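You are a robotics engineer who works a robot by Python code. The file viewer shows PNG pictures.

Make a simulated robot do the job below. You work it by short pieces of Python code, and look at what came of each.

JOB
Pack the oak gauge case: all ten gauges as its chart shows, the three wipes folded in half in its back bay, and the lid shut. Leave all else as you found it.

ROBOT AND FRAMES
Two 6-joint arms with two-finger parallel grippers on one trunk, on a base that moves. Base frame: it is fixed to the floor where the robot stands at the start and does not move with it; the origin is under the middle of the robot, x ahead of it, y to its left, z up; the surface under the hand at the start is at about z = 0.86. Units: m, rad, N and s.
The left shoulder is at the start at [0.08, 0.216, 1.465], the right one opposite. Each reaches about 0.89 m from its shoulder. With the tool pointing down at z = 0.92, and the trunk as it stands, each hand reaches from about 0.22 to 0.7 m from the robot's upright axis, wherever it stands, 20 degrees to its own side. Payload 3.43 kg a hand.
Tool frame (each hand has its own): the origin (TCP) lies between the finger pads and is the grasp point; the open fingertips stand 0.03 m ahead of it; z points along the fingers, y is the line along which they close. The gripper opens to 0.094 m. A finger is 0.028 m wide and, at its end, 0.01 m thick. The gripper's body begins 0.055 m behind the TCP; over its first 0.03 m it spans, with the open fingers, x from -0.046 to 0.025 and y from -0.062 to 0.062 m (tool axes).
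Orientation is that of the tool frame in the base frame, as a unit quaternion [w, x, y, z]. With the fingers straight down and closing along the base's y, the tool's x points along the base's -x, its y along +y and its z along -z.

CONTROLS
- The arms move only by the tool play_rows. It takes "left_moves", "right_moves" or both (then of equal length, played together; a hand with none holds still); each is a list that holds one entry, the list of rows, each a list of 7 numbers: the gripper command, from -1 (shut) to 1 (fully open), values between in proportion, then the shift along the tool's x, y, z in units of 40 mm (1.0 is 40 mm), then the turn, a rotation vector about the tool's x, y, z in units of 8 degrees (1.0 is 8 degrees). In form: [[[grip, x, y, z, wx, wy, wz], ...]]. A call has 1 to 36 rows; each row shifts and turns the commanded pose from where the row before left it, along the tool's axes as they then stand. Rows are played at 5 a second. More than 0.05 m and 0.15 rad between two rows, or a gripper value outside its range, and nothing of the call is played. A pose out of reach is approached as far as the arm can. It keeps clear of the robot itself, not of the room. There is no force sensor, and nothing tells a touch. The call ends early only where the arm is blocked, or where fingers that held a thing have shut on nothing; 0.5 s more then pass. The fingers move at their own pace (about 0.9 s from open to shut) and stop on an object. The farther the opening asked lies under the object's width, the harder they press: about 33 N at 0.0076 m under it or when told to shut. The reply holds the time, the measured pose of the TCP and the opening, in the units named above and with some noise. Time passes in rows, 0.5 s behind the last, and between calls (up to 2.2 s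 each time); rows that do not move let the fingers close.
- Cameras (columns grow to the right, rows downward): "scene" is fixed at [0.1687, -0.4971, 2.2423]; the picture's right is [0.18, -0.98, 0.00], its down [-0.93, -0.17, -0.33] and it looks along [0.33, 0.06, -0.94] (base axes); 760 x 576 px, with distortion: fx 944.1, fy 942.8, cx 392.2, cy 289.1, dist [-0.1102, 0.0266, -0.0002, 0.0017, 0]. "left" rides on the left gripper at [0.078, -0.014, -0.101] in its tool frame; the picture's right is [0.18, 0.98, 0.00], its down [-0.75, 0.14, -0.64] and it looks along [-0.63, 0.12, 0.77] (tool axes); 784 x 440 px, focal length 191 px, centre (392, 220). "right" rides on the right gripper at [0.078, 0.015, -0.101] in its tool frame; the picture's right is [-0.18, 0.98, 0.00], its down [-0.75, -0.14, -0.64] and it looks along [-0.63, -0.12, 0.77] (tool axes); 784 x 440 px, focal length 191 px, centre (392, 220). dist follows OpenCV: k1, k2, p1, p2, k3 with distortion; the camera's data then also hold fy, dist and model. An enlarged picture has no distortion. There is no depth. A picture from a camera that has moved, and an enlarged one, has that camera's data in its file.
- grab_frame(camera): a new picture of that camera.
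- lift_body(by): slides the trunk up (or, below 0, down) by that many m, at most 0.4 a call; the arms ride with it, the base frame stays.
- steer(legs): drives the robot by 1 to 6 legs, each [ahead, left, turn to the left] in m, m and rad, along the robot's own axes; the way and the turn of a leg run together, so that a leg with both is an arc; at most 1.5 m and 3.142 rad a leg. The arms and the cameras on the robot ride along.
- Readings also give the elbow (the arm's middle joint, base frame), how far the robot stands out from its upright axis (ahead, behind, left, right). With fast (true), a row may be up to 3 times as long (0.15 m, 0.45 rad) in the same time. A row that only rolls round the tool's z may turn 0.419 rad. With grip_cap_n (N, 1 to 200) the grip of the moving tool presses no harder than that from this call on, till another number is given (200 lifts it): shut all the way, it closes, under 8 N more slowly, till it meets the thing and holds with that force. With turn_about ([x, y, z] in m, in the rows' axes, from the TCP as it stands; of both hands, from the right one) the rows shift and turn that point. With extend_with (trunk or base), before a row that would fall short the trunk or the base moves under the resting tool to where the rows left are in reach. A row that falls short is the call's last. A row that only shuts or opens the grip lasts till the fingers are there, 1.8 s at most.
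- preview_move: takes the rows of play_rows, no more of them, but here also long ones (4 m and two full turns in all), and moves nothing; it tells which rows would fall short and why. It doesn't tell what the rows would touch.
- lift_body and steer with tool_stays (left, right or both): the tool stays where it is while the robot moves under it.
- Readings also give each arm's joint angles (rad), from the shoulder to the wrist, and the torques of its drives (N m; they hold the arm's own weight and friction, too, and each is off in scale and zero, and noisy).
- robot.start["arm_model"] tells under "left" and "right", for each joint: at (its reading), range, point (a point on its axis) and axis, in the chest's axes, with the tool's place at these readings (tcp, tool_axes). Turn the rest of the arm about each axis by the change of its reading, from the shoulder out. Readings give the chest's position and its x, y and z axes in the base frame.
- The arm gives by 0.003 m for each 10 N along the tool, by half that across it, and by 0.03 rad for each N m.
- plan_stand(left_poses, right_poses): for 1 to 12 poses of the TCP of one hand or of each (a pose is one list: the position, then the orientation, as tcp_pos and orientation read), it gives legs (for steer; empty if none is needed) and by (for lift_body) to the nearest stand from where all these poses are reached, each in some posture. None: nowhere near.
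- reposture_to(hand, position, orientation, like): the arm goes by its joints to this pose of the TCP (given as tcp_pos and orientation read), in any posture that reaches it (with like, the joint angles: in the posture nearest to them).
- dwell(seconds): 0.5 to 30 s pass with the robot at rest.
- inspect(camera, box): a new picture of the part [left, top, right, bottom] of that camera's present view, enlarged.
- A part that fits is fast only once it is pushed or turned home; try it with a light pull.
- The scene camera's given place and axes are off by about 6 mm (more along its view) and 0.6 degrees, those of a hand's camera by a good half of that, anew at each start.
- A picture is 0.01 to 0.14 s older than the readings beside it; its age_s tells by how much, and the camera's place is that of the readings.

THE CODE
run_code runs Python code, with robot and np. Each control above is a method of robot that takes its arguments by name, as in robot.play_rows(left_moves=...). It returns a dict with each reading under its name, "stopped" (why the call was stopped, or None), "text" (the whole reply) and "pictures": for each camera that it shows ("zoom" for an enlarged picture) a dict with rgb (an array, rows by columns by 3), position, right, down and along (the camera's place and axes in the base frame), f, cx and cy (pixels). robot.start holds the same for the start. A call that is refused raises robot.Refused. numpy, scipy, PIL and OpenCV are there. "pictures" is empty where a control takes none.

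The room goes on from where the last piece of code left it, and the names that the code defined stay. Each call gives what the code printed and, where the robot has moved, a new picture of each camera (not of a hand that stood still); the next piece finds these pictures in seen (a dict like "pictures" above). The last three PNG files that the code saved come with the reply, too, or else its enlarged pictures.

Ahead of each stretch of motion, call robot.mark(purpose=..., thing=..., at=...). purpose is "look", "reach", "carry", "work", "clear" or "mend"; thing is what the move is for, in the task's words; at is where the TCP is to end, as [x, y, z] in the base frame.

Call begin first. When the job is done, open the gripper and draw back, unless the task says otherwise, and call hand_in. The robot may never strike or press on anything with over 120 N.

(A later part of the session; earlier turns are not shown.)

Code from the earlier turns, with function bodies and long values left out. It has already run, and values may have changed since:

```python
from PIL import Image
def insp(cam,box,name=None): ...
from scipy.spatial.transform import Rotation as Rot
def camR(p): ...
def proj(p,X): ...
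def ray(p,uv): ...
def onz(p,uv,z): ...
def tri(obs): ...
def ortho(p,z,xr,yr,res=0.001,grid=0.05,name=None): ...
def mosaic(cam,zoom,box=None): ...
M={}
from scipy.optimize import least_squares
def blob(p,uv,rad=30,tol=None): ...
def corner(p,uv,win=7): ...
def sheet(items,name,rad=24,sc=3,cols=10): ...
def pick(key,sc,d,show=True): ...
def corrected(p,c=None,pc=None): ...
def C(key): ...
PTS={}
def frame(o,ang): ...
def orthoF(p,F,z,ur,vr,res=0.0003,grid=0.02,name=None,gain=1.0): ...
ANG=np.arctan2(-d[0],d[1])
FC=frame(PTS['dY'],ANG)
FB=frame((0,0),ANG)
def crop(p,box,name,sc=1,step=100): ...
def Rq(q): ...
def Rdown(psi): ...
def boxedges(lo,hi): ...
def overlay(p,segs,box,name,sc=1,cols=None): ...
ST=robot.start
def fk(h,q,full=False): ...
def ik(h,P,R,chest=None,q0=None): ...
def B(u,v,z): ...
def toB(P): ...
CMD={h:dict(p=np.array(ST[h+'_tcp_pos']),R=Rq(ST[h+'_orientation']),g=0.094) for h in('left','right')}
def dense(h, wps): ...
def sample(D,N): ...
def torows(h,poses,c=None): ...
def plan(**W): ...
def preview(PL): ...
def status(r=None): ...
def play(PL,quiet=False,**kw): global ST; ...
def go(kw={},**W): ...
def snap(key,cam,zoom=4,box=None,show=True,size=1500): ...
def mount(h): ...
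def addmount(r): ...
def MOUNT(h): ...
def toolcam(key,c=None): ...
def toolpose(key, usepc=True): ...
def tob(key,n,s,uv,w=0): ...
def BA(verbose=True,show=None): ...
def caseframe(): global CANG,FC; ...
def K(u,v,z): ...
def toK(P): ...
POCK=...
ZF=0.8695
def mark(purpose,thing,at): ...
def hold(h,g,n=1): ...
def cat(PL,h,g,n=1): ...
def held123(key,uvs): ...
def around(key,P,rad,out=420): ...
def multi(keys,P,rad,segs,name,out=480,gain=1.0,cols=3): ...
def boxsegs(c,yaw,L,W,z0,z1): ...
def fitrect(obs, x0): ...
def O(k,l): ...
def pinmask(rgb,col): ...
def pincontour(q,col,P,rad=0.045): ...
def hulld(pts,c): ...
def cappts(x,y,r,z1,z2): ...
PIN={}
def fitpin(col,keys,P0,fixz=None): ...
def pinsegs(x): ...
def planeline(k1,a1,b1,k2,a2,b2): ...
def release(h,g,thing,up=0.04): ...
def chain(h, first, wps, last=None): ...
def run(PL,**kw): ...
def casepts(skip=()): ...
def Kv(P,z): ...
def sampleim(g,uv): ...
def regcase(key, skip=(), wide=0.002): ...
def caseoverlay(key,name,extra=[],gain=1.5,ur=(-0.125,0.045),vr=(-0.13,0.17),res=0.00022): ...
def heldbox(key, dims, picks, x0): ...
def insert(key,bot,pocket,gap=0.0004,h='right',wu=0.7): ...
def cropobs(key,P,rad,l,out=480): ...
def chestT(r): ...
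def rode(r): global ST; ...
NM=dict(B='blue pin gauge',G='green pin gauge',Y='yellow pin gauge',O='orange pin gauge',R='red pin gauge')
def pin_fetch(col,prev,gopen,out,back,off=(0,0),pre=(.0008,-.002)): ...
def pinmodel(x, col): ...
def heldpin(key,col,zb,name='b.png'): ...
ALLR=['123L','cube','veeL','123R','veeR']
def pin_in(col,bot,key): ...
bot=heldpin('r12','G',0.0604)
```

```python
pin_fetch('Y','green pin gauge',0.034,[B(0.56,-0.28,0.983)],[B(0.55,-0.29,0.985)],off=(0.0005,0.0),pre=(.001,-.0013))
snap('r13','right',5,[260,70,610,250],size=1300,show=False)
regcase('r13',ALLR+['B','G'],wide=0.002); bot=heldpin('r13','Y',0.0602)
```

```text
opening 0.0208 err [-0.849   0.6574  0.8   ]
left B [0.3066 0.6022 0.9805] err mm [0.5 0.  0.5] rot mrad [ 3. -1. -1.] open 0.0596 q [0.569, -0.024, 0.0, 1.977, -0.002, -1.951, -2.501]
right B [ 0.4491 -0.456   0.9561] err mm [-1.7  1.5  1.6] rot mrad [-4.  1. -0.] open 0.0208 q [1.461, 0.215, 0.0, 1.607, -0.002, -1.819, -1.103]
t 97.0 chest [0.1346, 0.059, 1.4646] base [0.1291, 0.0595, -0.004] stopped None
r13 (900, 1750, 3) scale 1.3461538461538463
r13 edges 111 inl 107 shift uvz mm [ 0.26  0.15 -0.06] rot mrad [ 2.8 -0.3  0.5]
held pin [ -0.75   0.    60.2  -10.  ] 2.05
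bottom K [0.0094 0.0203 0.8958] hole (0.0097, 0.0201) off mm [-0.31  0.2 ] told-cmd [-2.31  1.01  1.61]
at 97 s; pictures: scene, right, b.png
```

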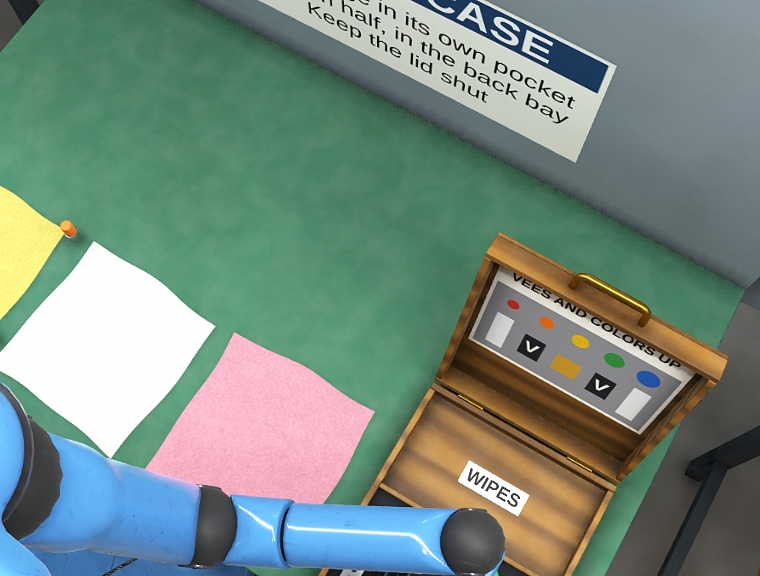

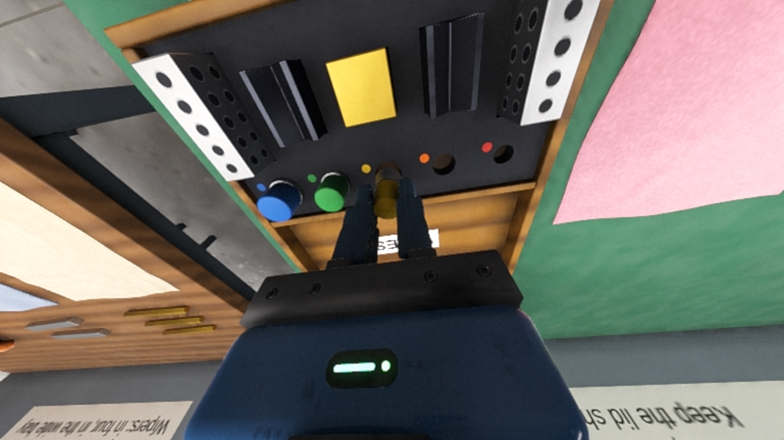

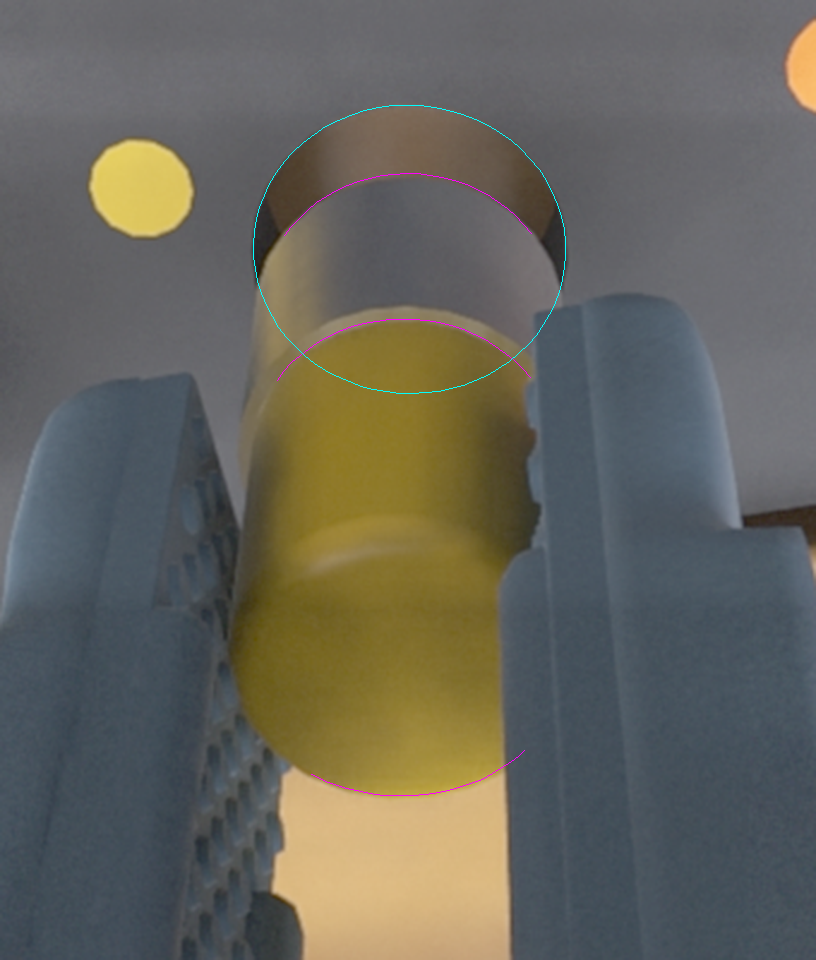

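```python
pin_in('Y',bot,'r13')
```

```text
left B [0.3064 0.6019 0.9807] err mm [ 0.2 -0.2  0.7] rot mrad [ 3. -1. -1.] open 0.0596 q [0.569, -0.024, 0.0, 1.977, -0.002, -1.951, -2.501]
right B [ 0.4499 -0.4562  0.9304] err mm [-1.2  1.3  2. ] rot mrad [-4.  1. -2.] open 0.0208 q [1.459, 0.208, 0.0, 1.534, -0.002, -1.738, -1.1]
t 97.9 chest [0.1342, 0.0587, 1.4646] base [0.1291, 0.0595, -0.004] stopped None
[-1.0, 13.14, 0.4, 8.67, -0.14, 0.05, 0.12]
g (440, 784, 3) scale 1.12
at 98 s; pictures: scene, right, g.png
```

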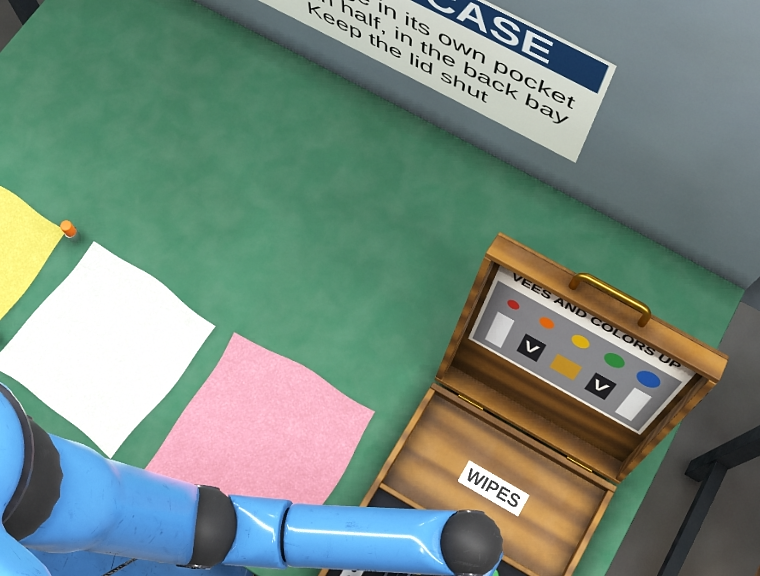

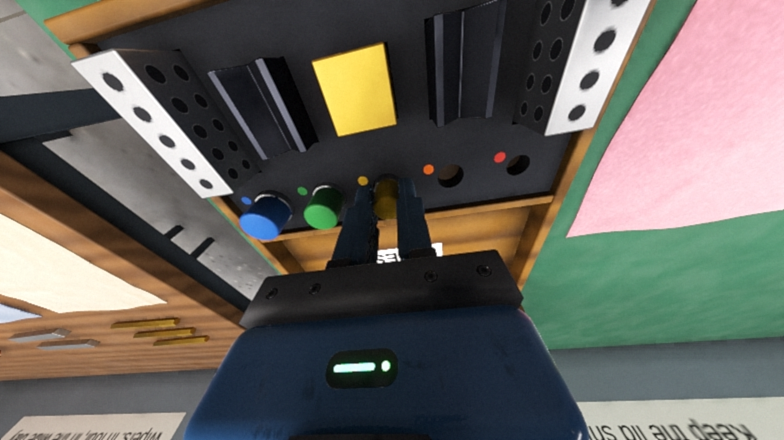

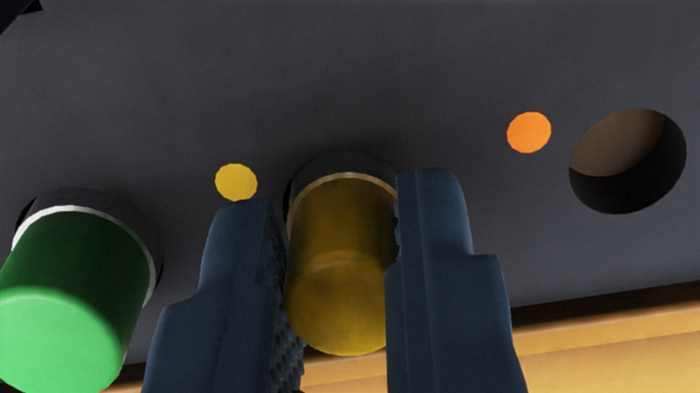

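```python
PIN['O'][2]=0.0087
pin_fetch('O','yellow pin gauge',0.030,[B(0.57,-0.17,0.982)],[B(0.57,-0.17,0.984)],off=(0.0005,0.0),pre=(.0012,-.0012))
snap('r14','right',5,[220,70,570,250],size=1300,show=False)
regcase('r14',ALLR+['B','G','Y'],wide=0.002); bot=heldpin('r14','O',0.0602)
```

```text
opening 0.0166 err [0.1324 0.6689 0.8   ]
left B [0.3065 0.6021 0.9805] err mm [0.4 0.  0.5] rot mrad [ 3. -1. -1.] open 0.0596 q [0.569, -0.024, 0.0, 1.977, -0.002, -1.951, -2.501]
right B [ 0.4497 -0.4016  0.9559] err mm [-1.4  1.6  1.4] rot mrad [-0. -2. -2.] open 0.0166 q [1.398, 0.087, 0.0, 1.772, 0.002, -1.857, -1.038]
t 108.7 chest [0.1345, 0.0591, 1.4646] base [0.1291, 0.0595, -0.004] stopped None
r14 (900, 1750, 3) scale 1.3461538461538463
r14 edges 89 inl 87 shift uvz mm [ 0.31  0.63 -0.13] rot mrad [ 1.2  0.7 -0.2]
held pin [  0.25   0.    60.2  -10.  ] 2.24
bottom K [0.0089 0.0749 0.8955] hole (0.0097, 0.0741) off mm [-0.85  0.82] told-cmd [-2.03  1.15  1.42]
at 109 s; pictures: scene, right, b.png
```

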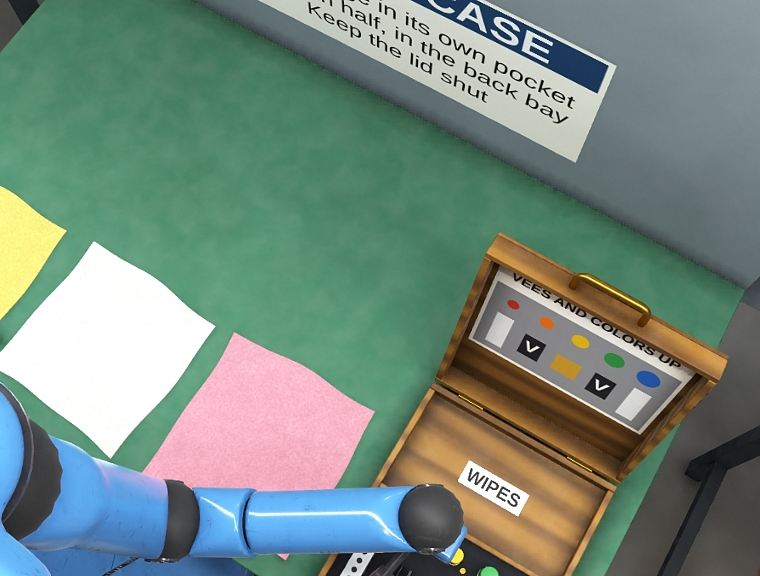

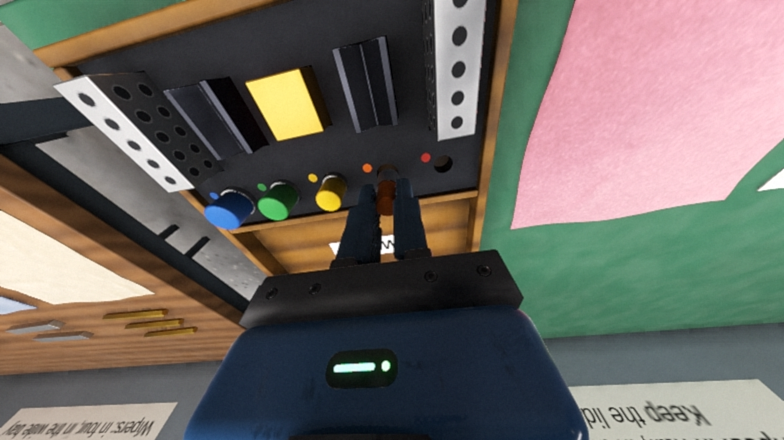

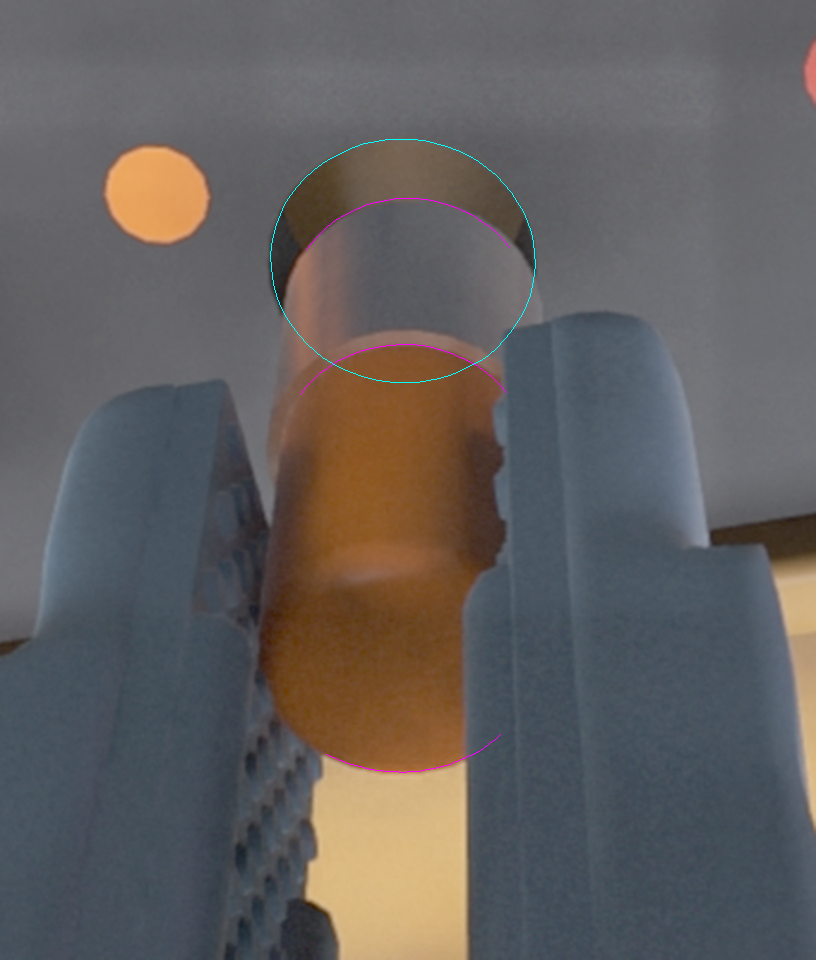

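```python
pin_in('O',bot+FC[1]*0.0002,'r14')
G=np.r_[PIN['R'][:2],0.919]
pl=plan(right=[dict(p=CMD['right']['p']+[0,0,.05]),dict(p=B(0.58,-0.17,0.982),b=.12),dict(p=B(0.55,0.12,0.982),b=.12),dict(p=G+[0,0,0.055]),dict(p=G)]); print(preview(pl))
```

```text
left B [0.3063 0.602  0.9806] err mm [ 0.2 -0.1  0.6] rot mrad [ 3. -1. -1.] open 0.0596 q [0.569, -0.024, 0.0, 1.977, -0.002, -1.951, -2.501]
right B [ 0.4505 -0.4029  0.9302] err mm [-1.4  1.2  1.5] rot mrad [-0. -2. -2.] open 0.0166 q [1.398, 0.08, 0.0, 1.696, 0.002, -1.777, -1.037]
t 109.6 chest [0.1342, 0.0589, 1.4646] base [0.1291, 0.0595, -0.004] stopped None
[-1.14, 10.56, 0.33, 8.3, -0.15, 0.06, 0.13]
g (440, 784, 3) scale 1.12
('every row is in reach', 22)
at 110 s; pictures: scene, right, g.png
```

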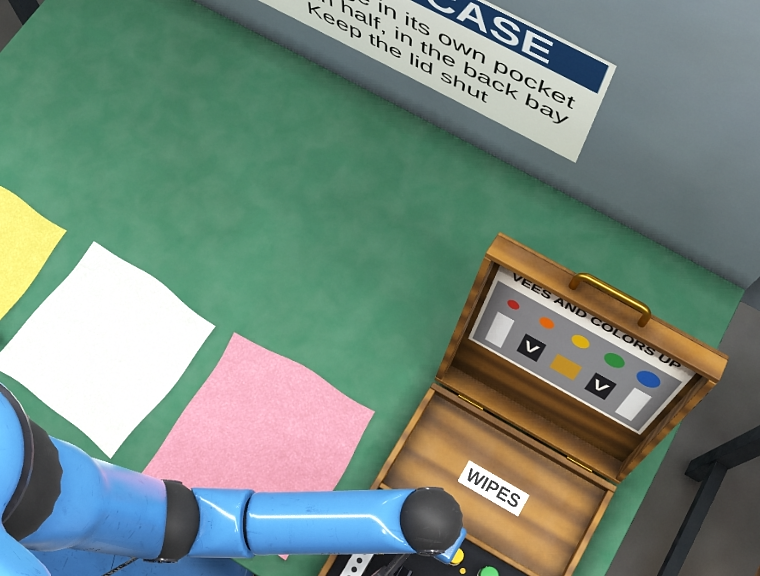

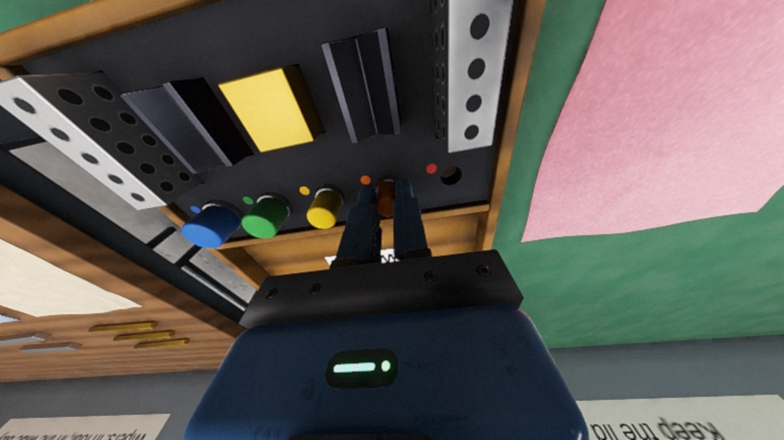

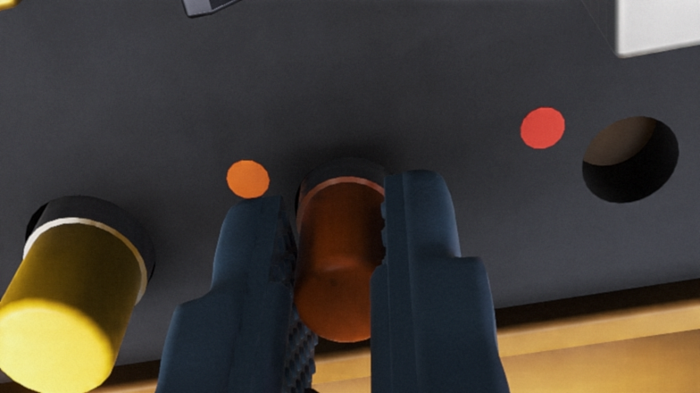

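```python
c=CMD['right']['p'].copy(); G=np.r_[PIN['R'][:2],0.919]
mark('clear','orange pin gauge',c+[0,0,0.04]); run({'right':hold('right',0.026)},quiet=True)
mark('reach',NM['R'],G)
r=run(plan(right=[dict(p=np.r_[c[:2],0.98],v=0.18,b=0.018),dict(p=B(0.58,-0.17,0.982),b=.12,g=.036),dict(p=B(0.55,0.12,0.982),b=.12),dict(p=G+[0,0,0.055],b=.02),dict(p=G+[0,0,0.032],v=.12)]))
snap('r15','right',5,[0,0,784,290])
```

```text
left B [0.3065 0.6019 0.9806] err mm [ 0.3 -0.2  0.6] rot mrad [ 3. -1. -1.] open 0.0596 q [0.569, -0.024, 0.0, 1.977, -0.002, -1.951, -2.501]
right B [0.3745 0.3153 0.9519] err mm [-0.4  1.4  0.9] rot mrad [ 0.  0. -2.] open 0.0366 q [-0.915, 0.143, 0.0, 1.688, 0.0, -1.831, 1.276]
t 114.9 chest [0.1344, 0.0588, 1.4646] base [0.1291, 0.0595, -0.004] stopped None
r15 (1450, 3920, 3) scale 2.6133333333333333
at 115 s; pictures: scene, right, r15.png
```

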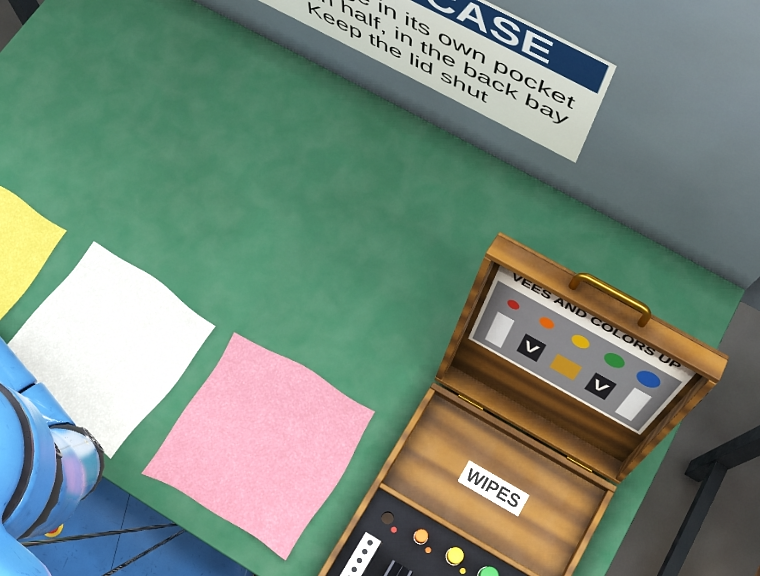

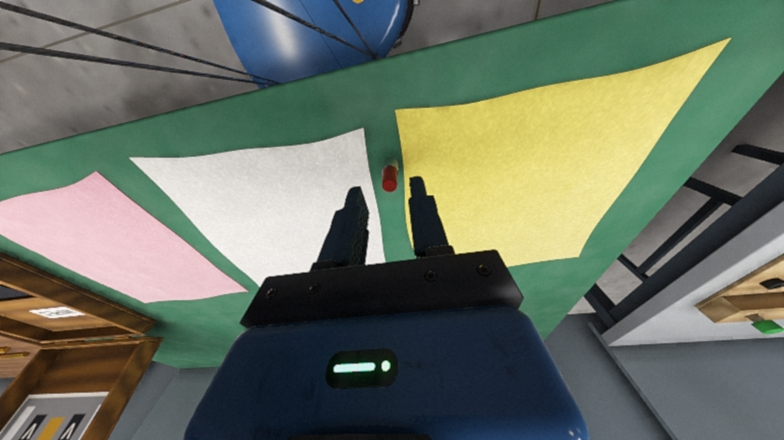

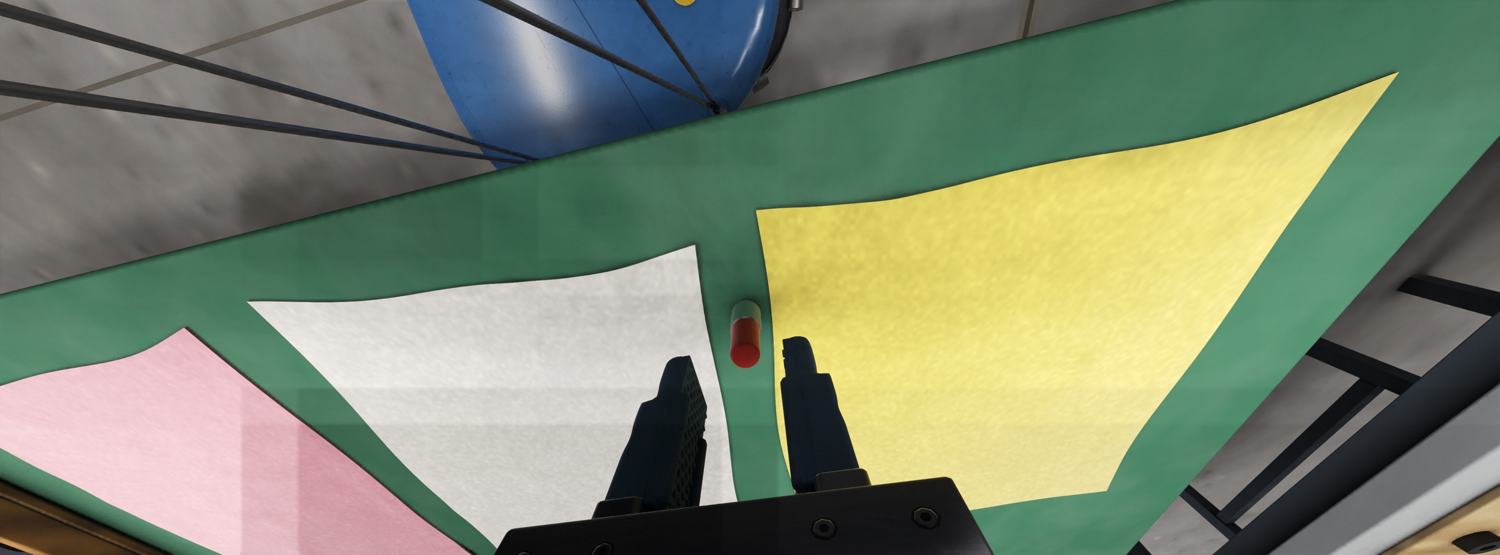

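```python
q=corrected(M['r15']); cs=pincontour(q,'R',[*PIN['R'][:2],0.895],0.03)
s=least_squares(lambda x:hulld(proj(q,cappts(x[0],x[1],0.0068,0.882,0.9077)),cs),PIN['R'][:2],x_scale=1e-3,loss='cauchy',f_scale=1.5)
P,R=toolpose('r15',False); print(s.x,PIN['R'][:2],P,np.median(np.abs(s.fun)))
assert np.linalg.norm(s.x-PIN['R'][:2])<0.004
G=CMD['right']['p']+(np.r_[s.x,0.920]-P)
r=run(chain('right',[],[dict(p=G+[0,0,0.02],v=0.12,b=0.008),dict(p=G,v=0.12)],0.0))
assert 0.010<r['right_opening']<0.016
T=K(POCK['R'][0]+.0015,POCK['R'][1]-.0015,0.919+0.0255+0.010)
mark('carry',NM['R'],K(*POCK['R'],0.93))
r=run(plan(right=[dict(p=G+[0,0,0.055],v=0.15,b=0.025),dict(p=B(0.55,0.12,0.982),b=.12),dict(p=B(0.58,-0.17,0.984),b=.12),dict(p=T+[0,0,0.028],b=0.012),dict(p=T,v=0.1)]))
snap('r16','right',5,[170,70,480,250],size=1300,show=False)
regcase('r16',ALLR+['B','G','Y','O'],wide=0.002); bot=heldpin('r16','R',0.0602)
```

```text
[0.4617 0.1644] [0.4621 0.1613] [0.4617 0.1629 0.9519] 1.5442030491668675
left B [0.3062 0.6023 0.9805] err mm [0.2 0.2 0.5] rot mrad [ 3. -1. -1.] open 0.0596 q [0.569, -0.024, 0.0, 1.977, -0.002, -1.951, -2.501]
right B [0.3743 0.3167 0.9206] err mm [-0.1  1.3  1.5] rot mrad [ 0.  2. -2.] open 0.0126 q [-0.915, 0.138, 0.0, 1.595, 0.002, -1.733, 1.276]
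t 116.6 chest [0.1342, 0.0593, 1.4646] base [0.1291, 0.0595, -0.004] stopped None
left B [0.3064 0.6022 0.9805] err mm [0.3 0.1 0.5] rot mrad [ 3. -1. -1.] open 0.0596 q [0.569, -0.024, 0.0, 1.977, -0.002, -1.951, -2.501]
right B [ 0.4503 -0.3481  0.9559] err mm [-1.3  1.7  1.4] rot mrad [ 0.  0. -2.] open 0.0126 q [1.316, -0.033, 0.0, 1.909, 0.0, -1.874, -0.955]
t 121.2 chest [0.1344, 0.0592, 1.4646] base [0.1291, 0.0595, -0.004] stopped None
r16 (900, 1550, 3) scale 1.1923076923076923
r16 edges 79 inl 77 shift uvz mm [ 0.36  0.39 -0.46] rot mrad [ 0.4  0.3 -0.6]
held pin [  0.25   0.    60.2  -10.  ] 1.95
bottom K [0.0092 0.1282 0.8953] hole (0.0097, 0.1279) off mm [-0.51  0.28] told-cmd [-2.02  1.27  1.51]
at 121 s; pictures: scene, right, b.png
```

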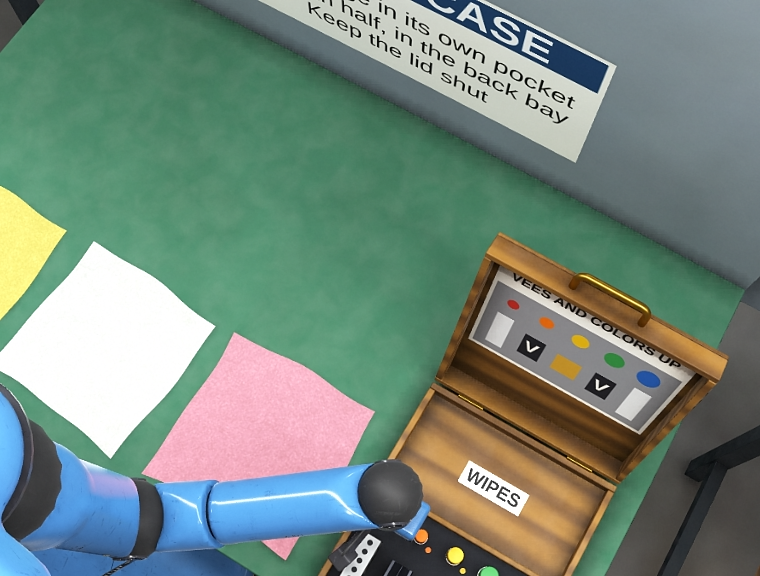

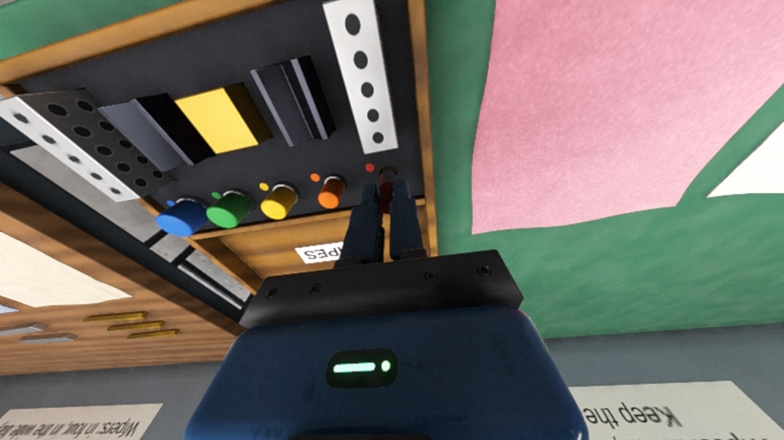

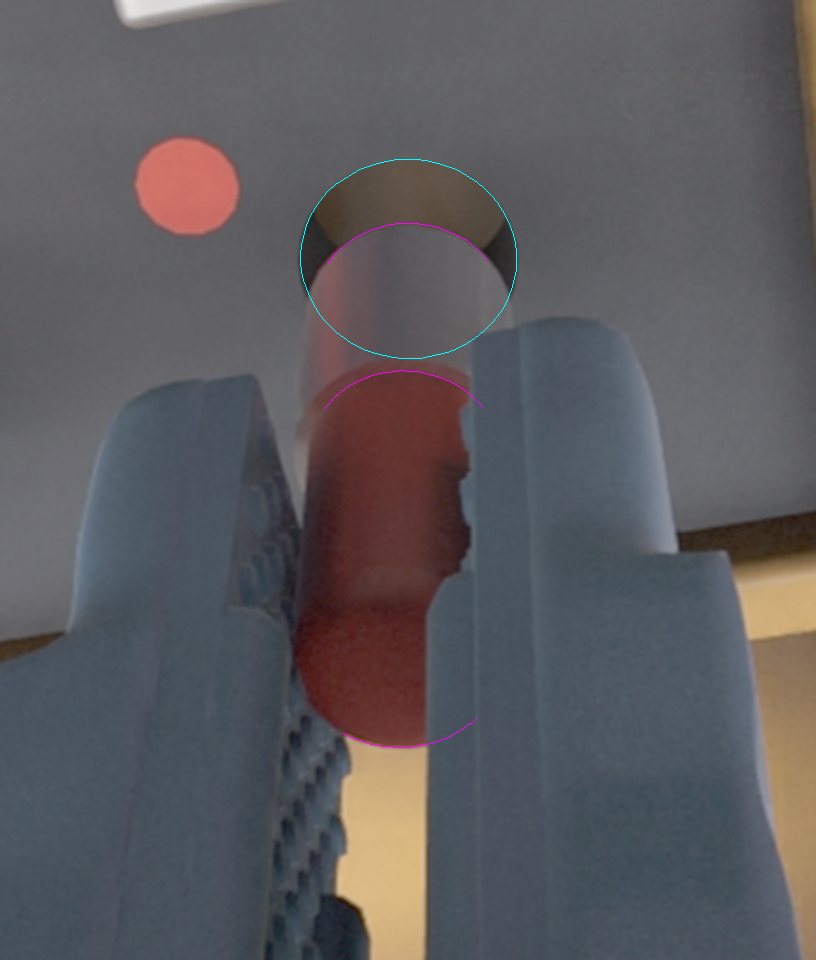

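```python
pin_in('R',bot,'r16')
a=orthoF(C('s1'),FB,0.8615,(0.27,0.63),(-0.3,0.64),0.0007,0.05)
b=orthoF(corrected(M['r15']),FB,0.8615,(0.27,0.63),(-0.3,0.64),0.0007,0.05)
Image.fromarray(np.vstack([a,b])).save('a.png')
```

```text
left B [0.3063 0.602  0.9806] err mm [ 0.2 -0.1  0.6] rot mrad [ 3. -1. -1.] open 0.0596 q [0.569, -0.024, 0.0, 1.977, -0.002, -1.951, -2.501]
right B [ 0.4508 -0.3486  0.9306] err mm [-1.4  1.5  1.7] rot mrad [ 2. -0. -2.] open 0.0126 q [1.314, -0.042, 0.0, 1.838, 0.002, -1.796, -0.953]
t 122.1 chest [0.1342, 0.059, 1.4646] base [0.1291, 0.0595, -0.004] stopped None
[-1.13, 7.55, 0.38, 7.37, -0.12, 0.13, 0.13]
g (440, 784, 3) scale 1.12
at 122 s; pictures: scene, right, g.png, a.png
```

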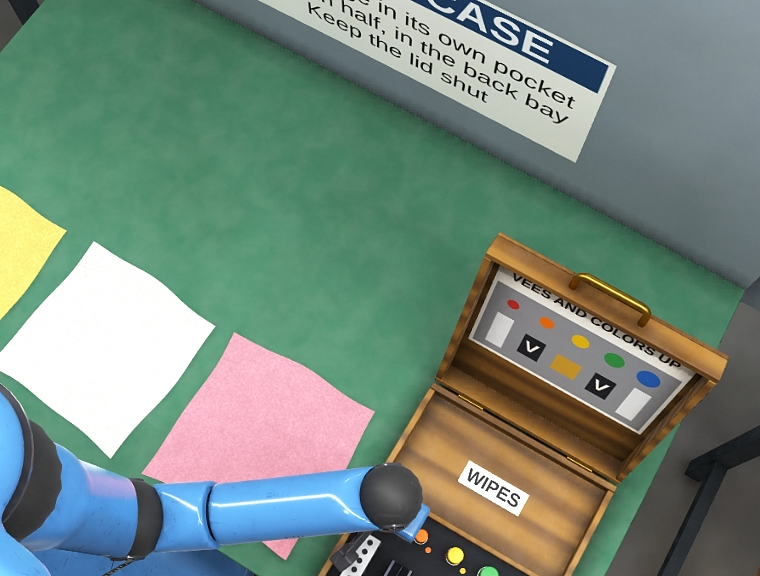

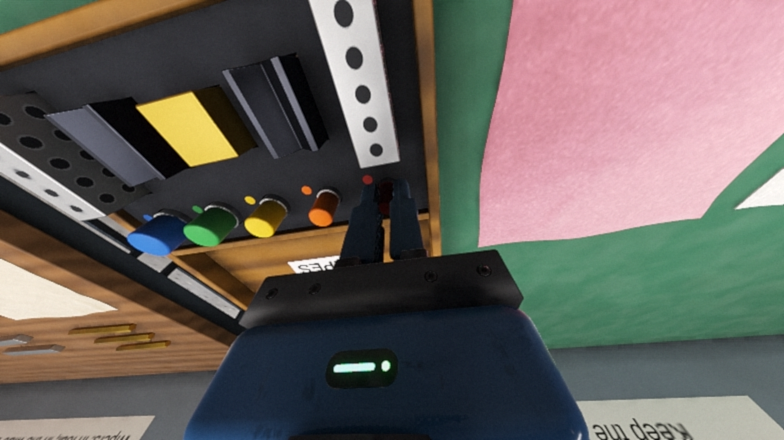

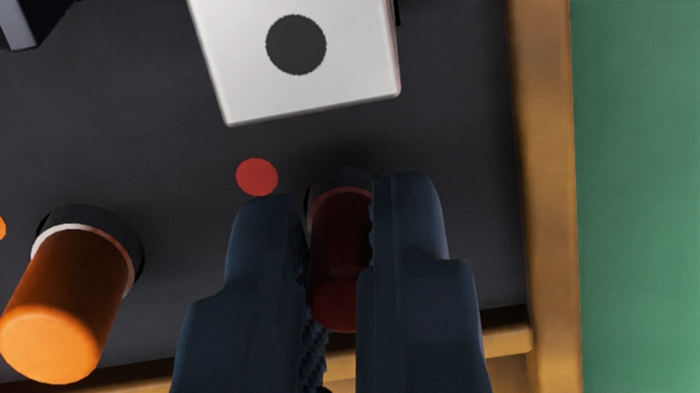

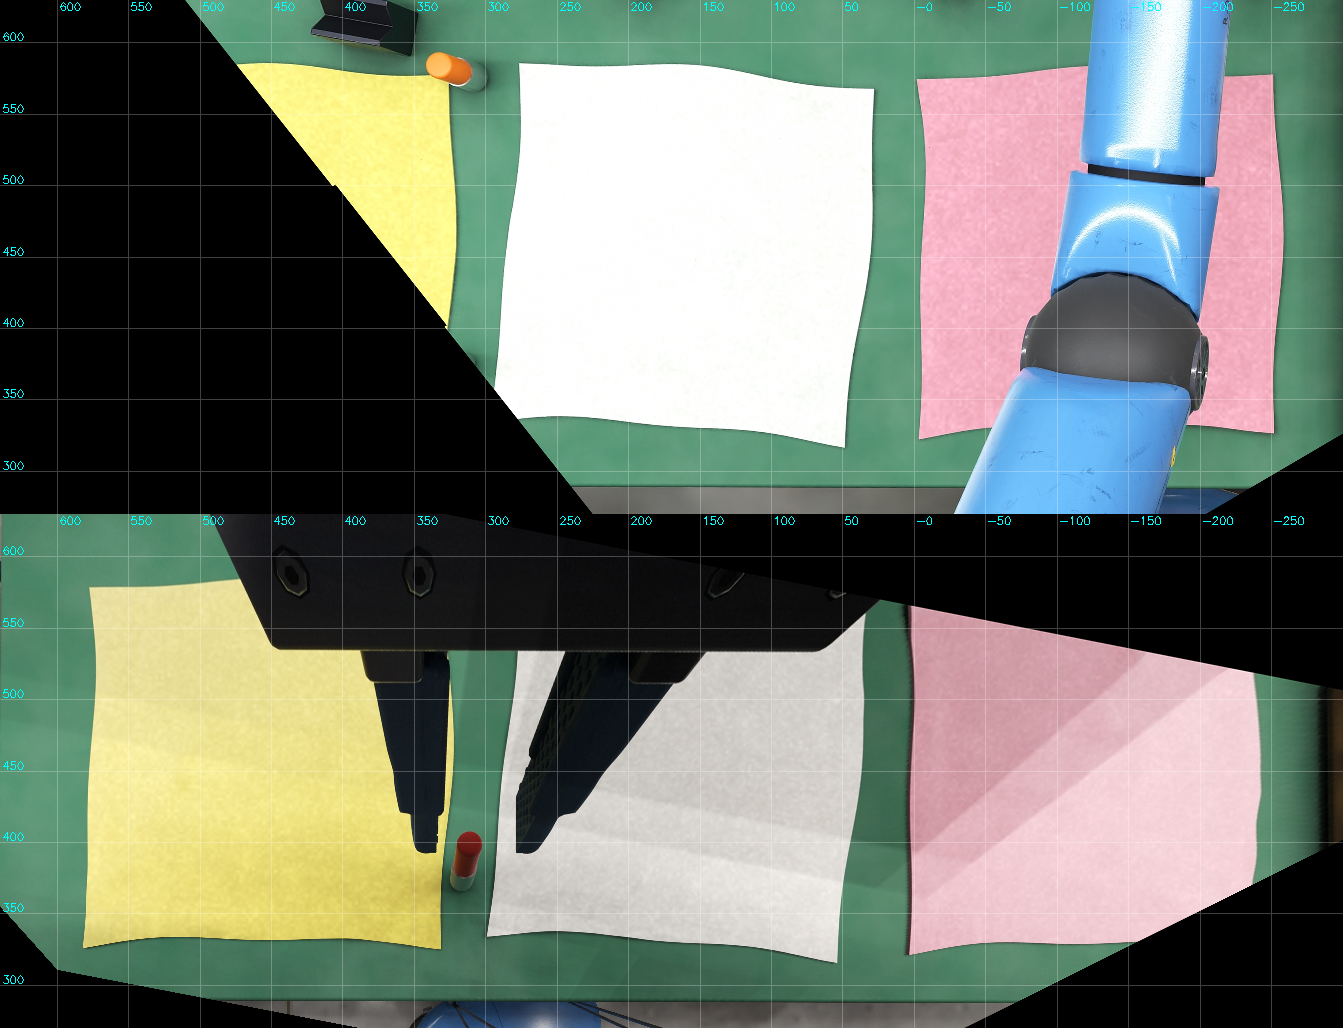

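```python
def Rw(h,tilt=0,yaw=0):
    # fingers close along the bench's depth, camera outward; tilt>0: fingers point toward the lid
    return Rot.from_euler('z',yaw).as_matrix()@Rot.from_rotvec(-FB[2]*tilt).as_matrix()@Rdown(ANG+(np.pi/2 if h=='right' else -np.pi/2))
print(toB(Rw('left',0.3)[:,2]))
c=CMD['right']['p'].copy()
GL,GR=B(0.455,0.534,0.89),B(0.454,0.364,0.89)
PL=plan(right=[dict(p=np.r_[c[:2],0.978],v=0.18,b=0.018),dict(p=B(0.58,-0.15,0.98),b=.12,g=.04,R=Rdown(ANG+0.5)),dict(p=B(0.55,0.15,0.97),b=.12,g=.058,R=Rdown(ANG+1.15)),dict(p=GR+[0,0,0.05],R=Rw('right'),b=.03),dict(p=GR+[0,0,0.015],v=.12)],
        left=[dict(p=GL+[0,0,0.05],R=Rw('left'),g=.058,b=.03),dict(p=GL+[0,0,0.015],v=.12)])
pv=preview(PL); print(pv)
if pv[0].startswith('every'):
    mark('clear','red pin gauge',c+[0,0,0.04]); run({'right':hold('right',0.024)},quiet=True)
    for w in PL['right']: w['g']=max(w['g'],0.024)
    mark('reach','yellow wipe',GR); r=run(PL)
    print(r['left_joint torques'],r['right_joint torques'])
    snap('r17','right',4,[100,0,700,290]); snap('l17','left',4,[100,0,700,290])
```

```text
[ 0.2955  0.     -0.9553]
('every row is in reach', 21)
left B [0.4544 0.5336 0.9067] err mm [-0.7 -0.2  1.7] rot mrad [ 3. -1. -4.] open 0.0596 q [0.161, 0.131, 0.0, 1.562, -0.002, -1.691, -2.093]
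right B [0.4535 0.3652 0.9066] err mm [0.  1.3 1.6] rot mrad [ 2.  1. -6.] open 0.0576 q [-0.785, 0.354, 0.0, 1.251, 0.002, -1.606, -0.422]
t 128.1 chest [0.1343, 0.0593, 1.4646] base [0.1291, 0.0595, -0.004] stopped None
[1.42, 12.98, 1.95, 4.82, -0.41, 0.4, 0.15] [-1.03, 15.43, 0.36, 7.98, -0.13, -0.02, 0.11]
r17 (1160, 2400, 3) scale 1.6
l17 (1160, 2400, 3) scale 1.6
at 128 s; pictures: scene, right, left, r17.png, l17.png
```

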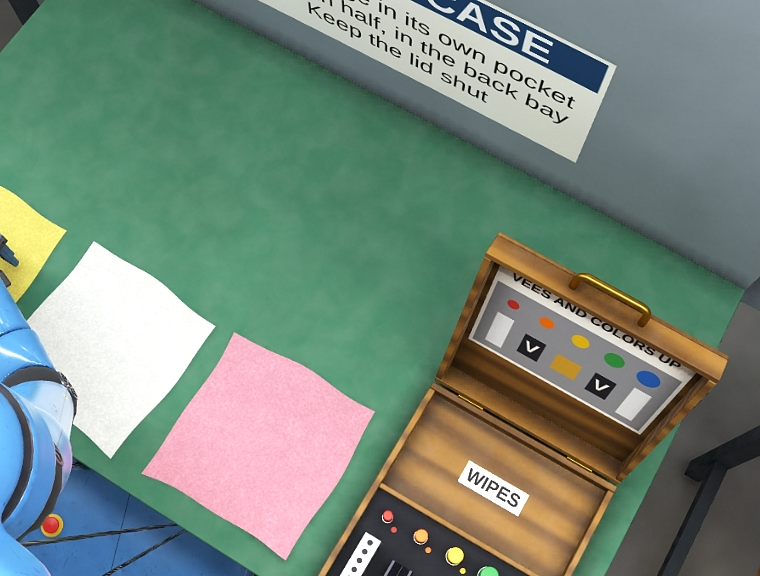

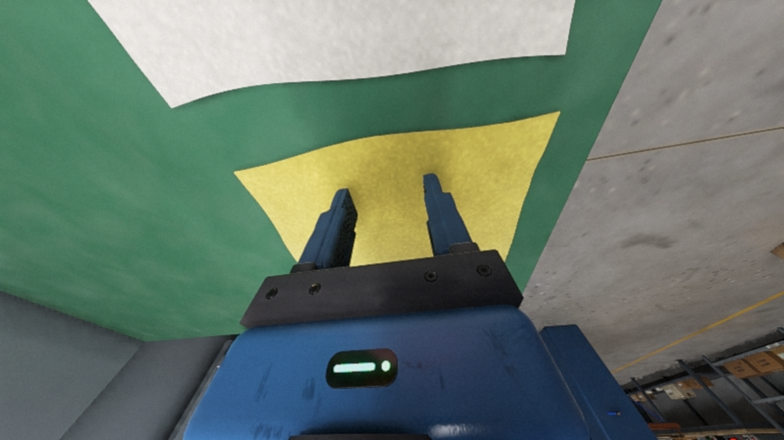

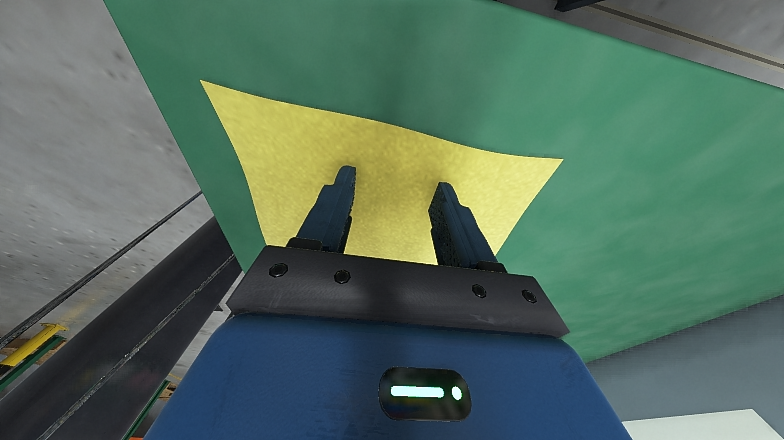

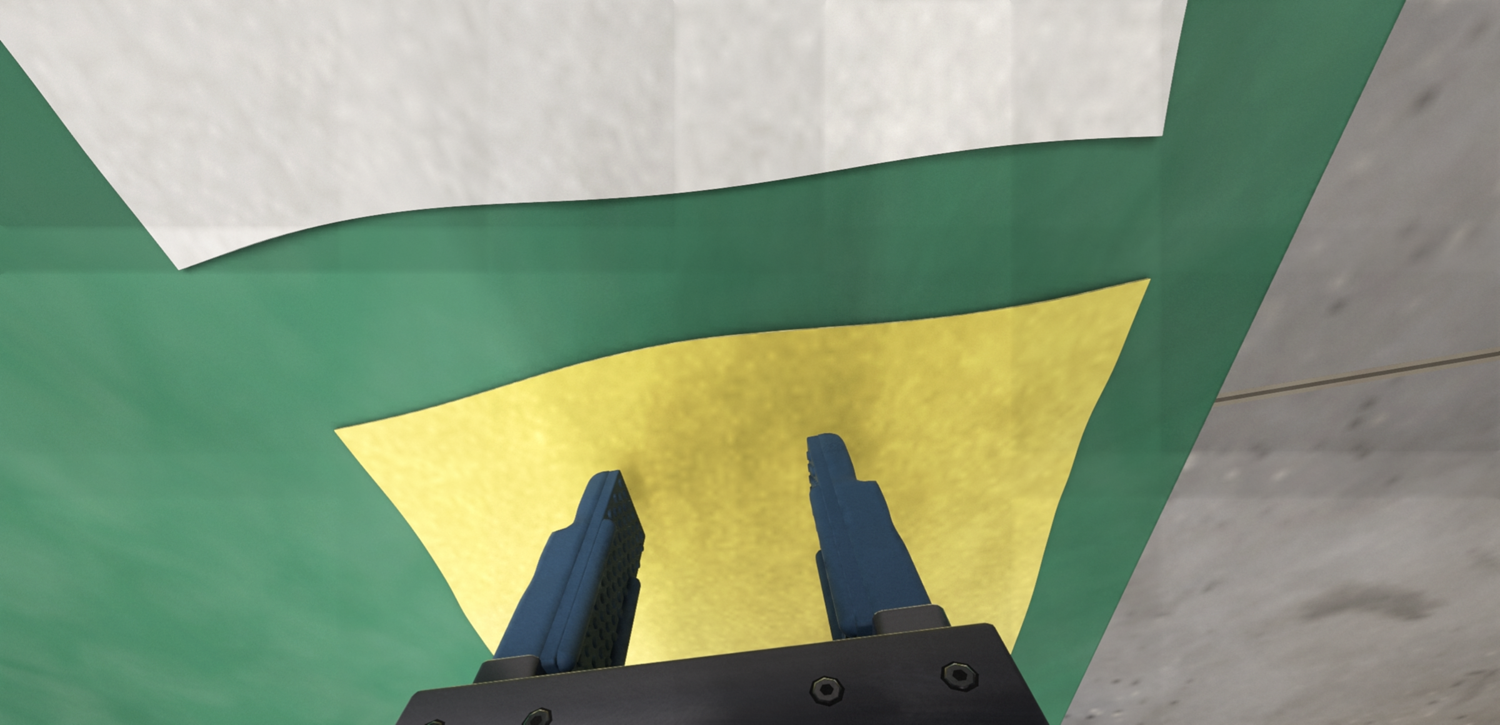

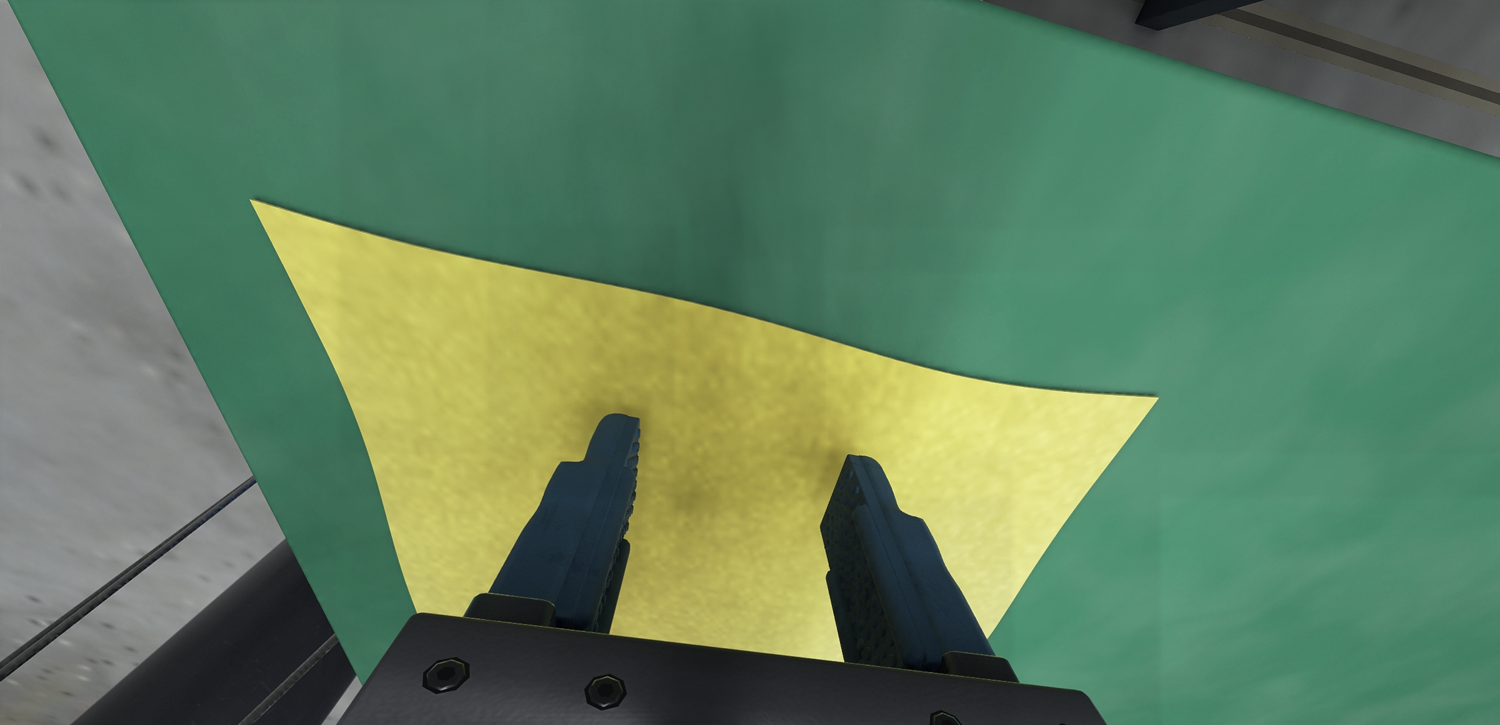

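```python
def zfrom(key,uvs,dist):
    q=corrected(M[key]); uv=np.array([corner(M[key],np.array(x)*M[key]['sc']) for x in uvs])
    from scipy.optimize import brentq
    z=brentq(lambda z:np.linalg.norm(np.diff(onz(q,uv,z),axis=0))-dist,0.8,0.9); return z,toB(onz(q,uv,z)),toB(toolpose(key,False)[0])
print(zfrom('l17',[(250,199),(1159,398)],np.linalg.norm(PTS['Y1']-PTS['Y4'])))
print(zfrom('r17',[(179,270),(1163,135)],0.252)); print(zfrom('r17',[(334,430),(1151,278)],0.252))
t0=(r['left_joint torques'],r['right_joint torques'])
W={h:[dict(p=CMD[h]['p']+[0,0,0.8898-ST[h+'_tcp_pos'][2]],v=0.04)] for h in('left','right')}
r=run(plan(**W))
print(np.array(r['left_joint torques'])-t0[0],np.array(r['right_joint torques'])-t0[1])
snap('ga','right',4,[290,120,486,230],size=700); snap('gb','left',4,[290,120,486,230],size=700)
```

```text
(0.8609234186130619, array([[0.3271, 0.578 , 0.8609],
       [0.579 , 0.5746, 0.8609]]), array([0.455 , 0.5335, 0.9066]))
(0.8611082728788177, array([[0.5862, 0.2788, 0.8611],
       [0.335 , 0.2996, 0.8611]]), array([0.4546, 0.3655, 0.9066]))
(0.8606844607483143, array([[0.5786, 0.3279, 0.8607],
       [0.3266, 0.3314, 0.8607]]), array([0.4546, 0.3655, 0.9066]))
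left B [0.4546 0.5335 0.8912] err mm [-0.6 -0.3  3.1] rot mrad [ 4. -2. -4.] open 0.0572 q [0.161, 0.133, 0.0, 1.508, -0.003, -1.641, -2.093]
right B [0.4531 0.3649 0.8911] err mm [-0.5  1.2  2.9] rot mrad [ 3. -1. -6.] open 0.0576 q [-0.785, 0.361, 0.0, 1.192, 0.002, -1.552, -0.422]
t 129.5 chest [0.1332, 0.0586, 1.4647] base [0.129, 0.0595, -0.004] stopped None
[ 0.91 -1.28 -0.47 -1.86  0.1   0.17 -0.08] [ 0.08 -1.   -0.06 -0.9   0.01  0.23  0.  ]
ga (440, 784, 3) scale 1.12
gb (440, 784, 3) scale 1.12
at 130 s; pictures: scene, right, left, ga.png, gb.png
```

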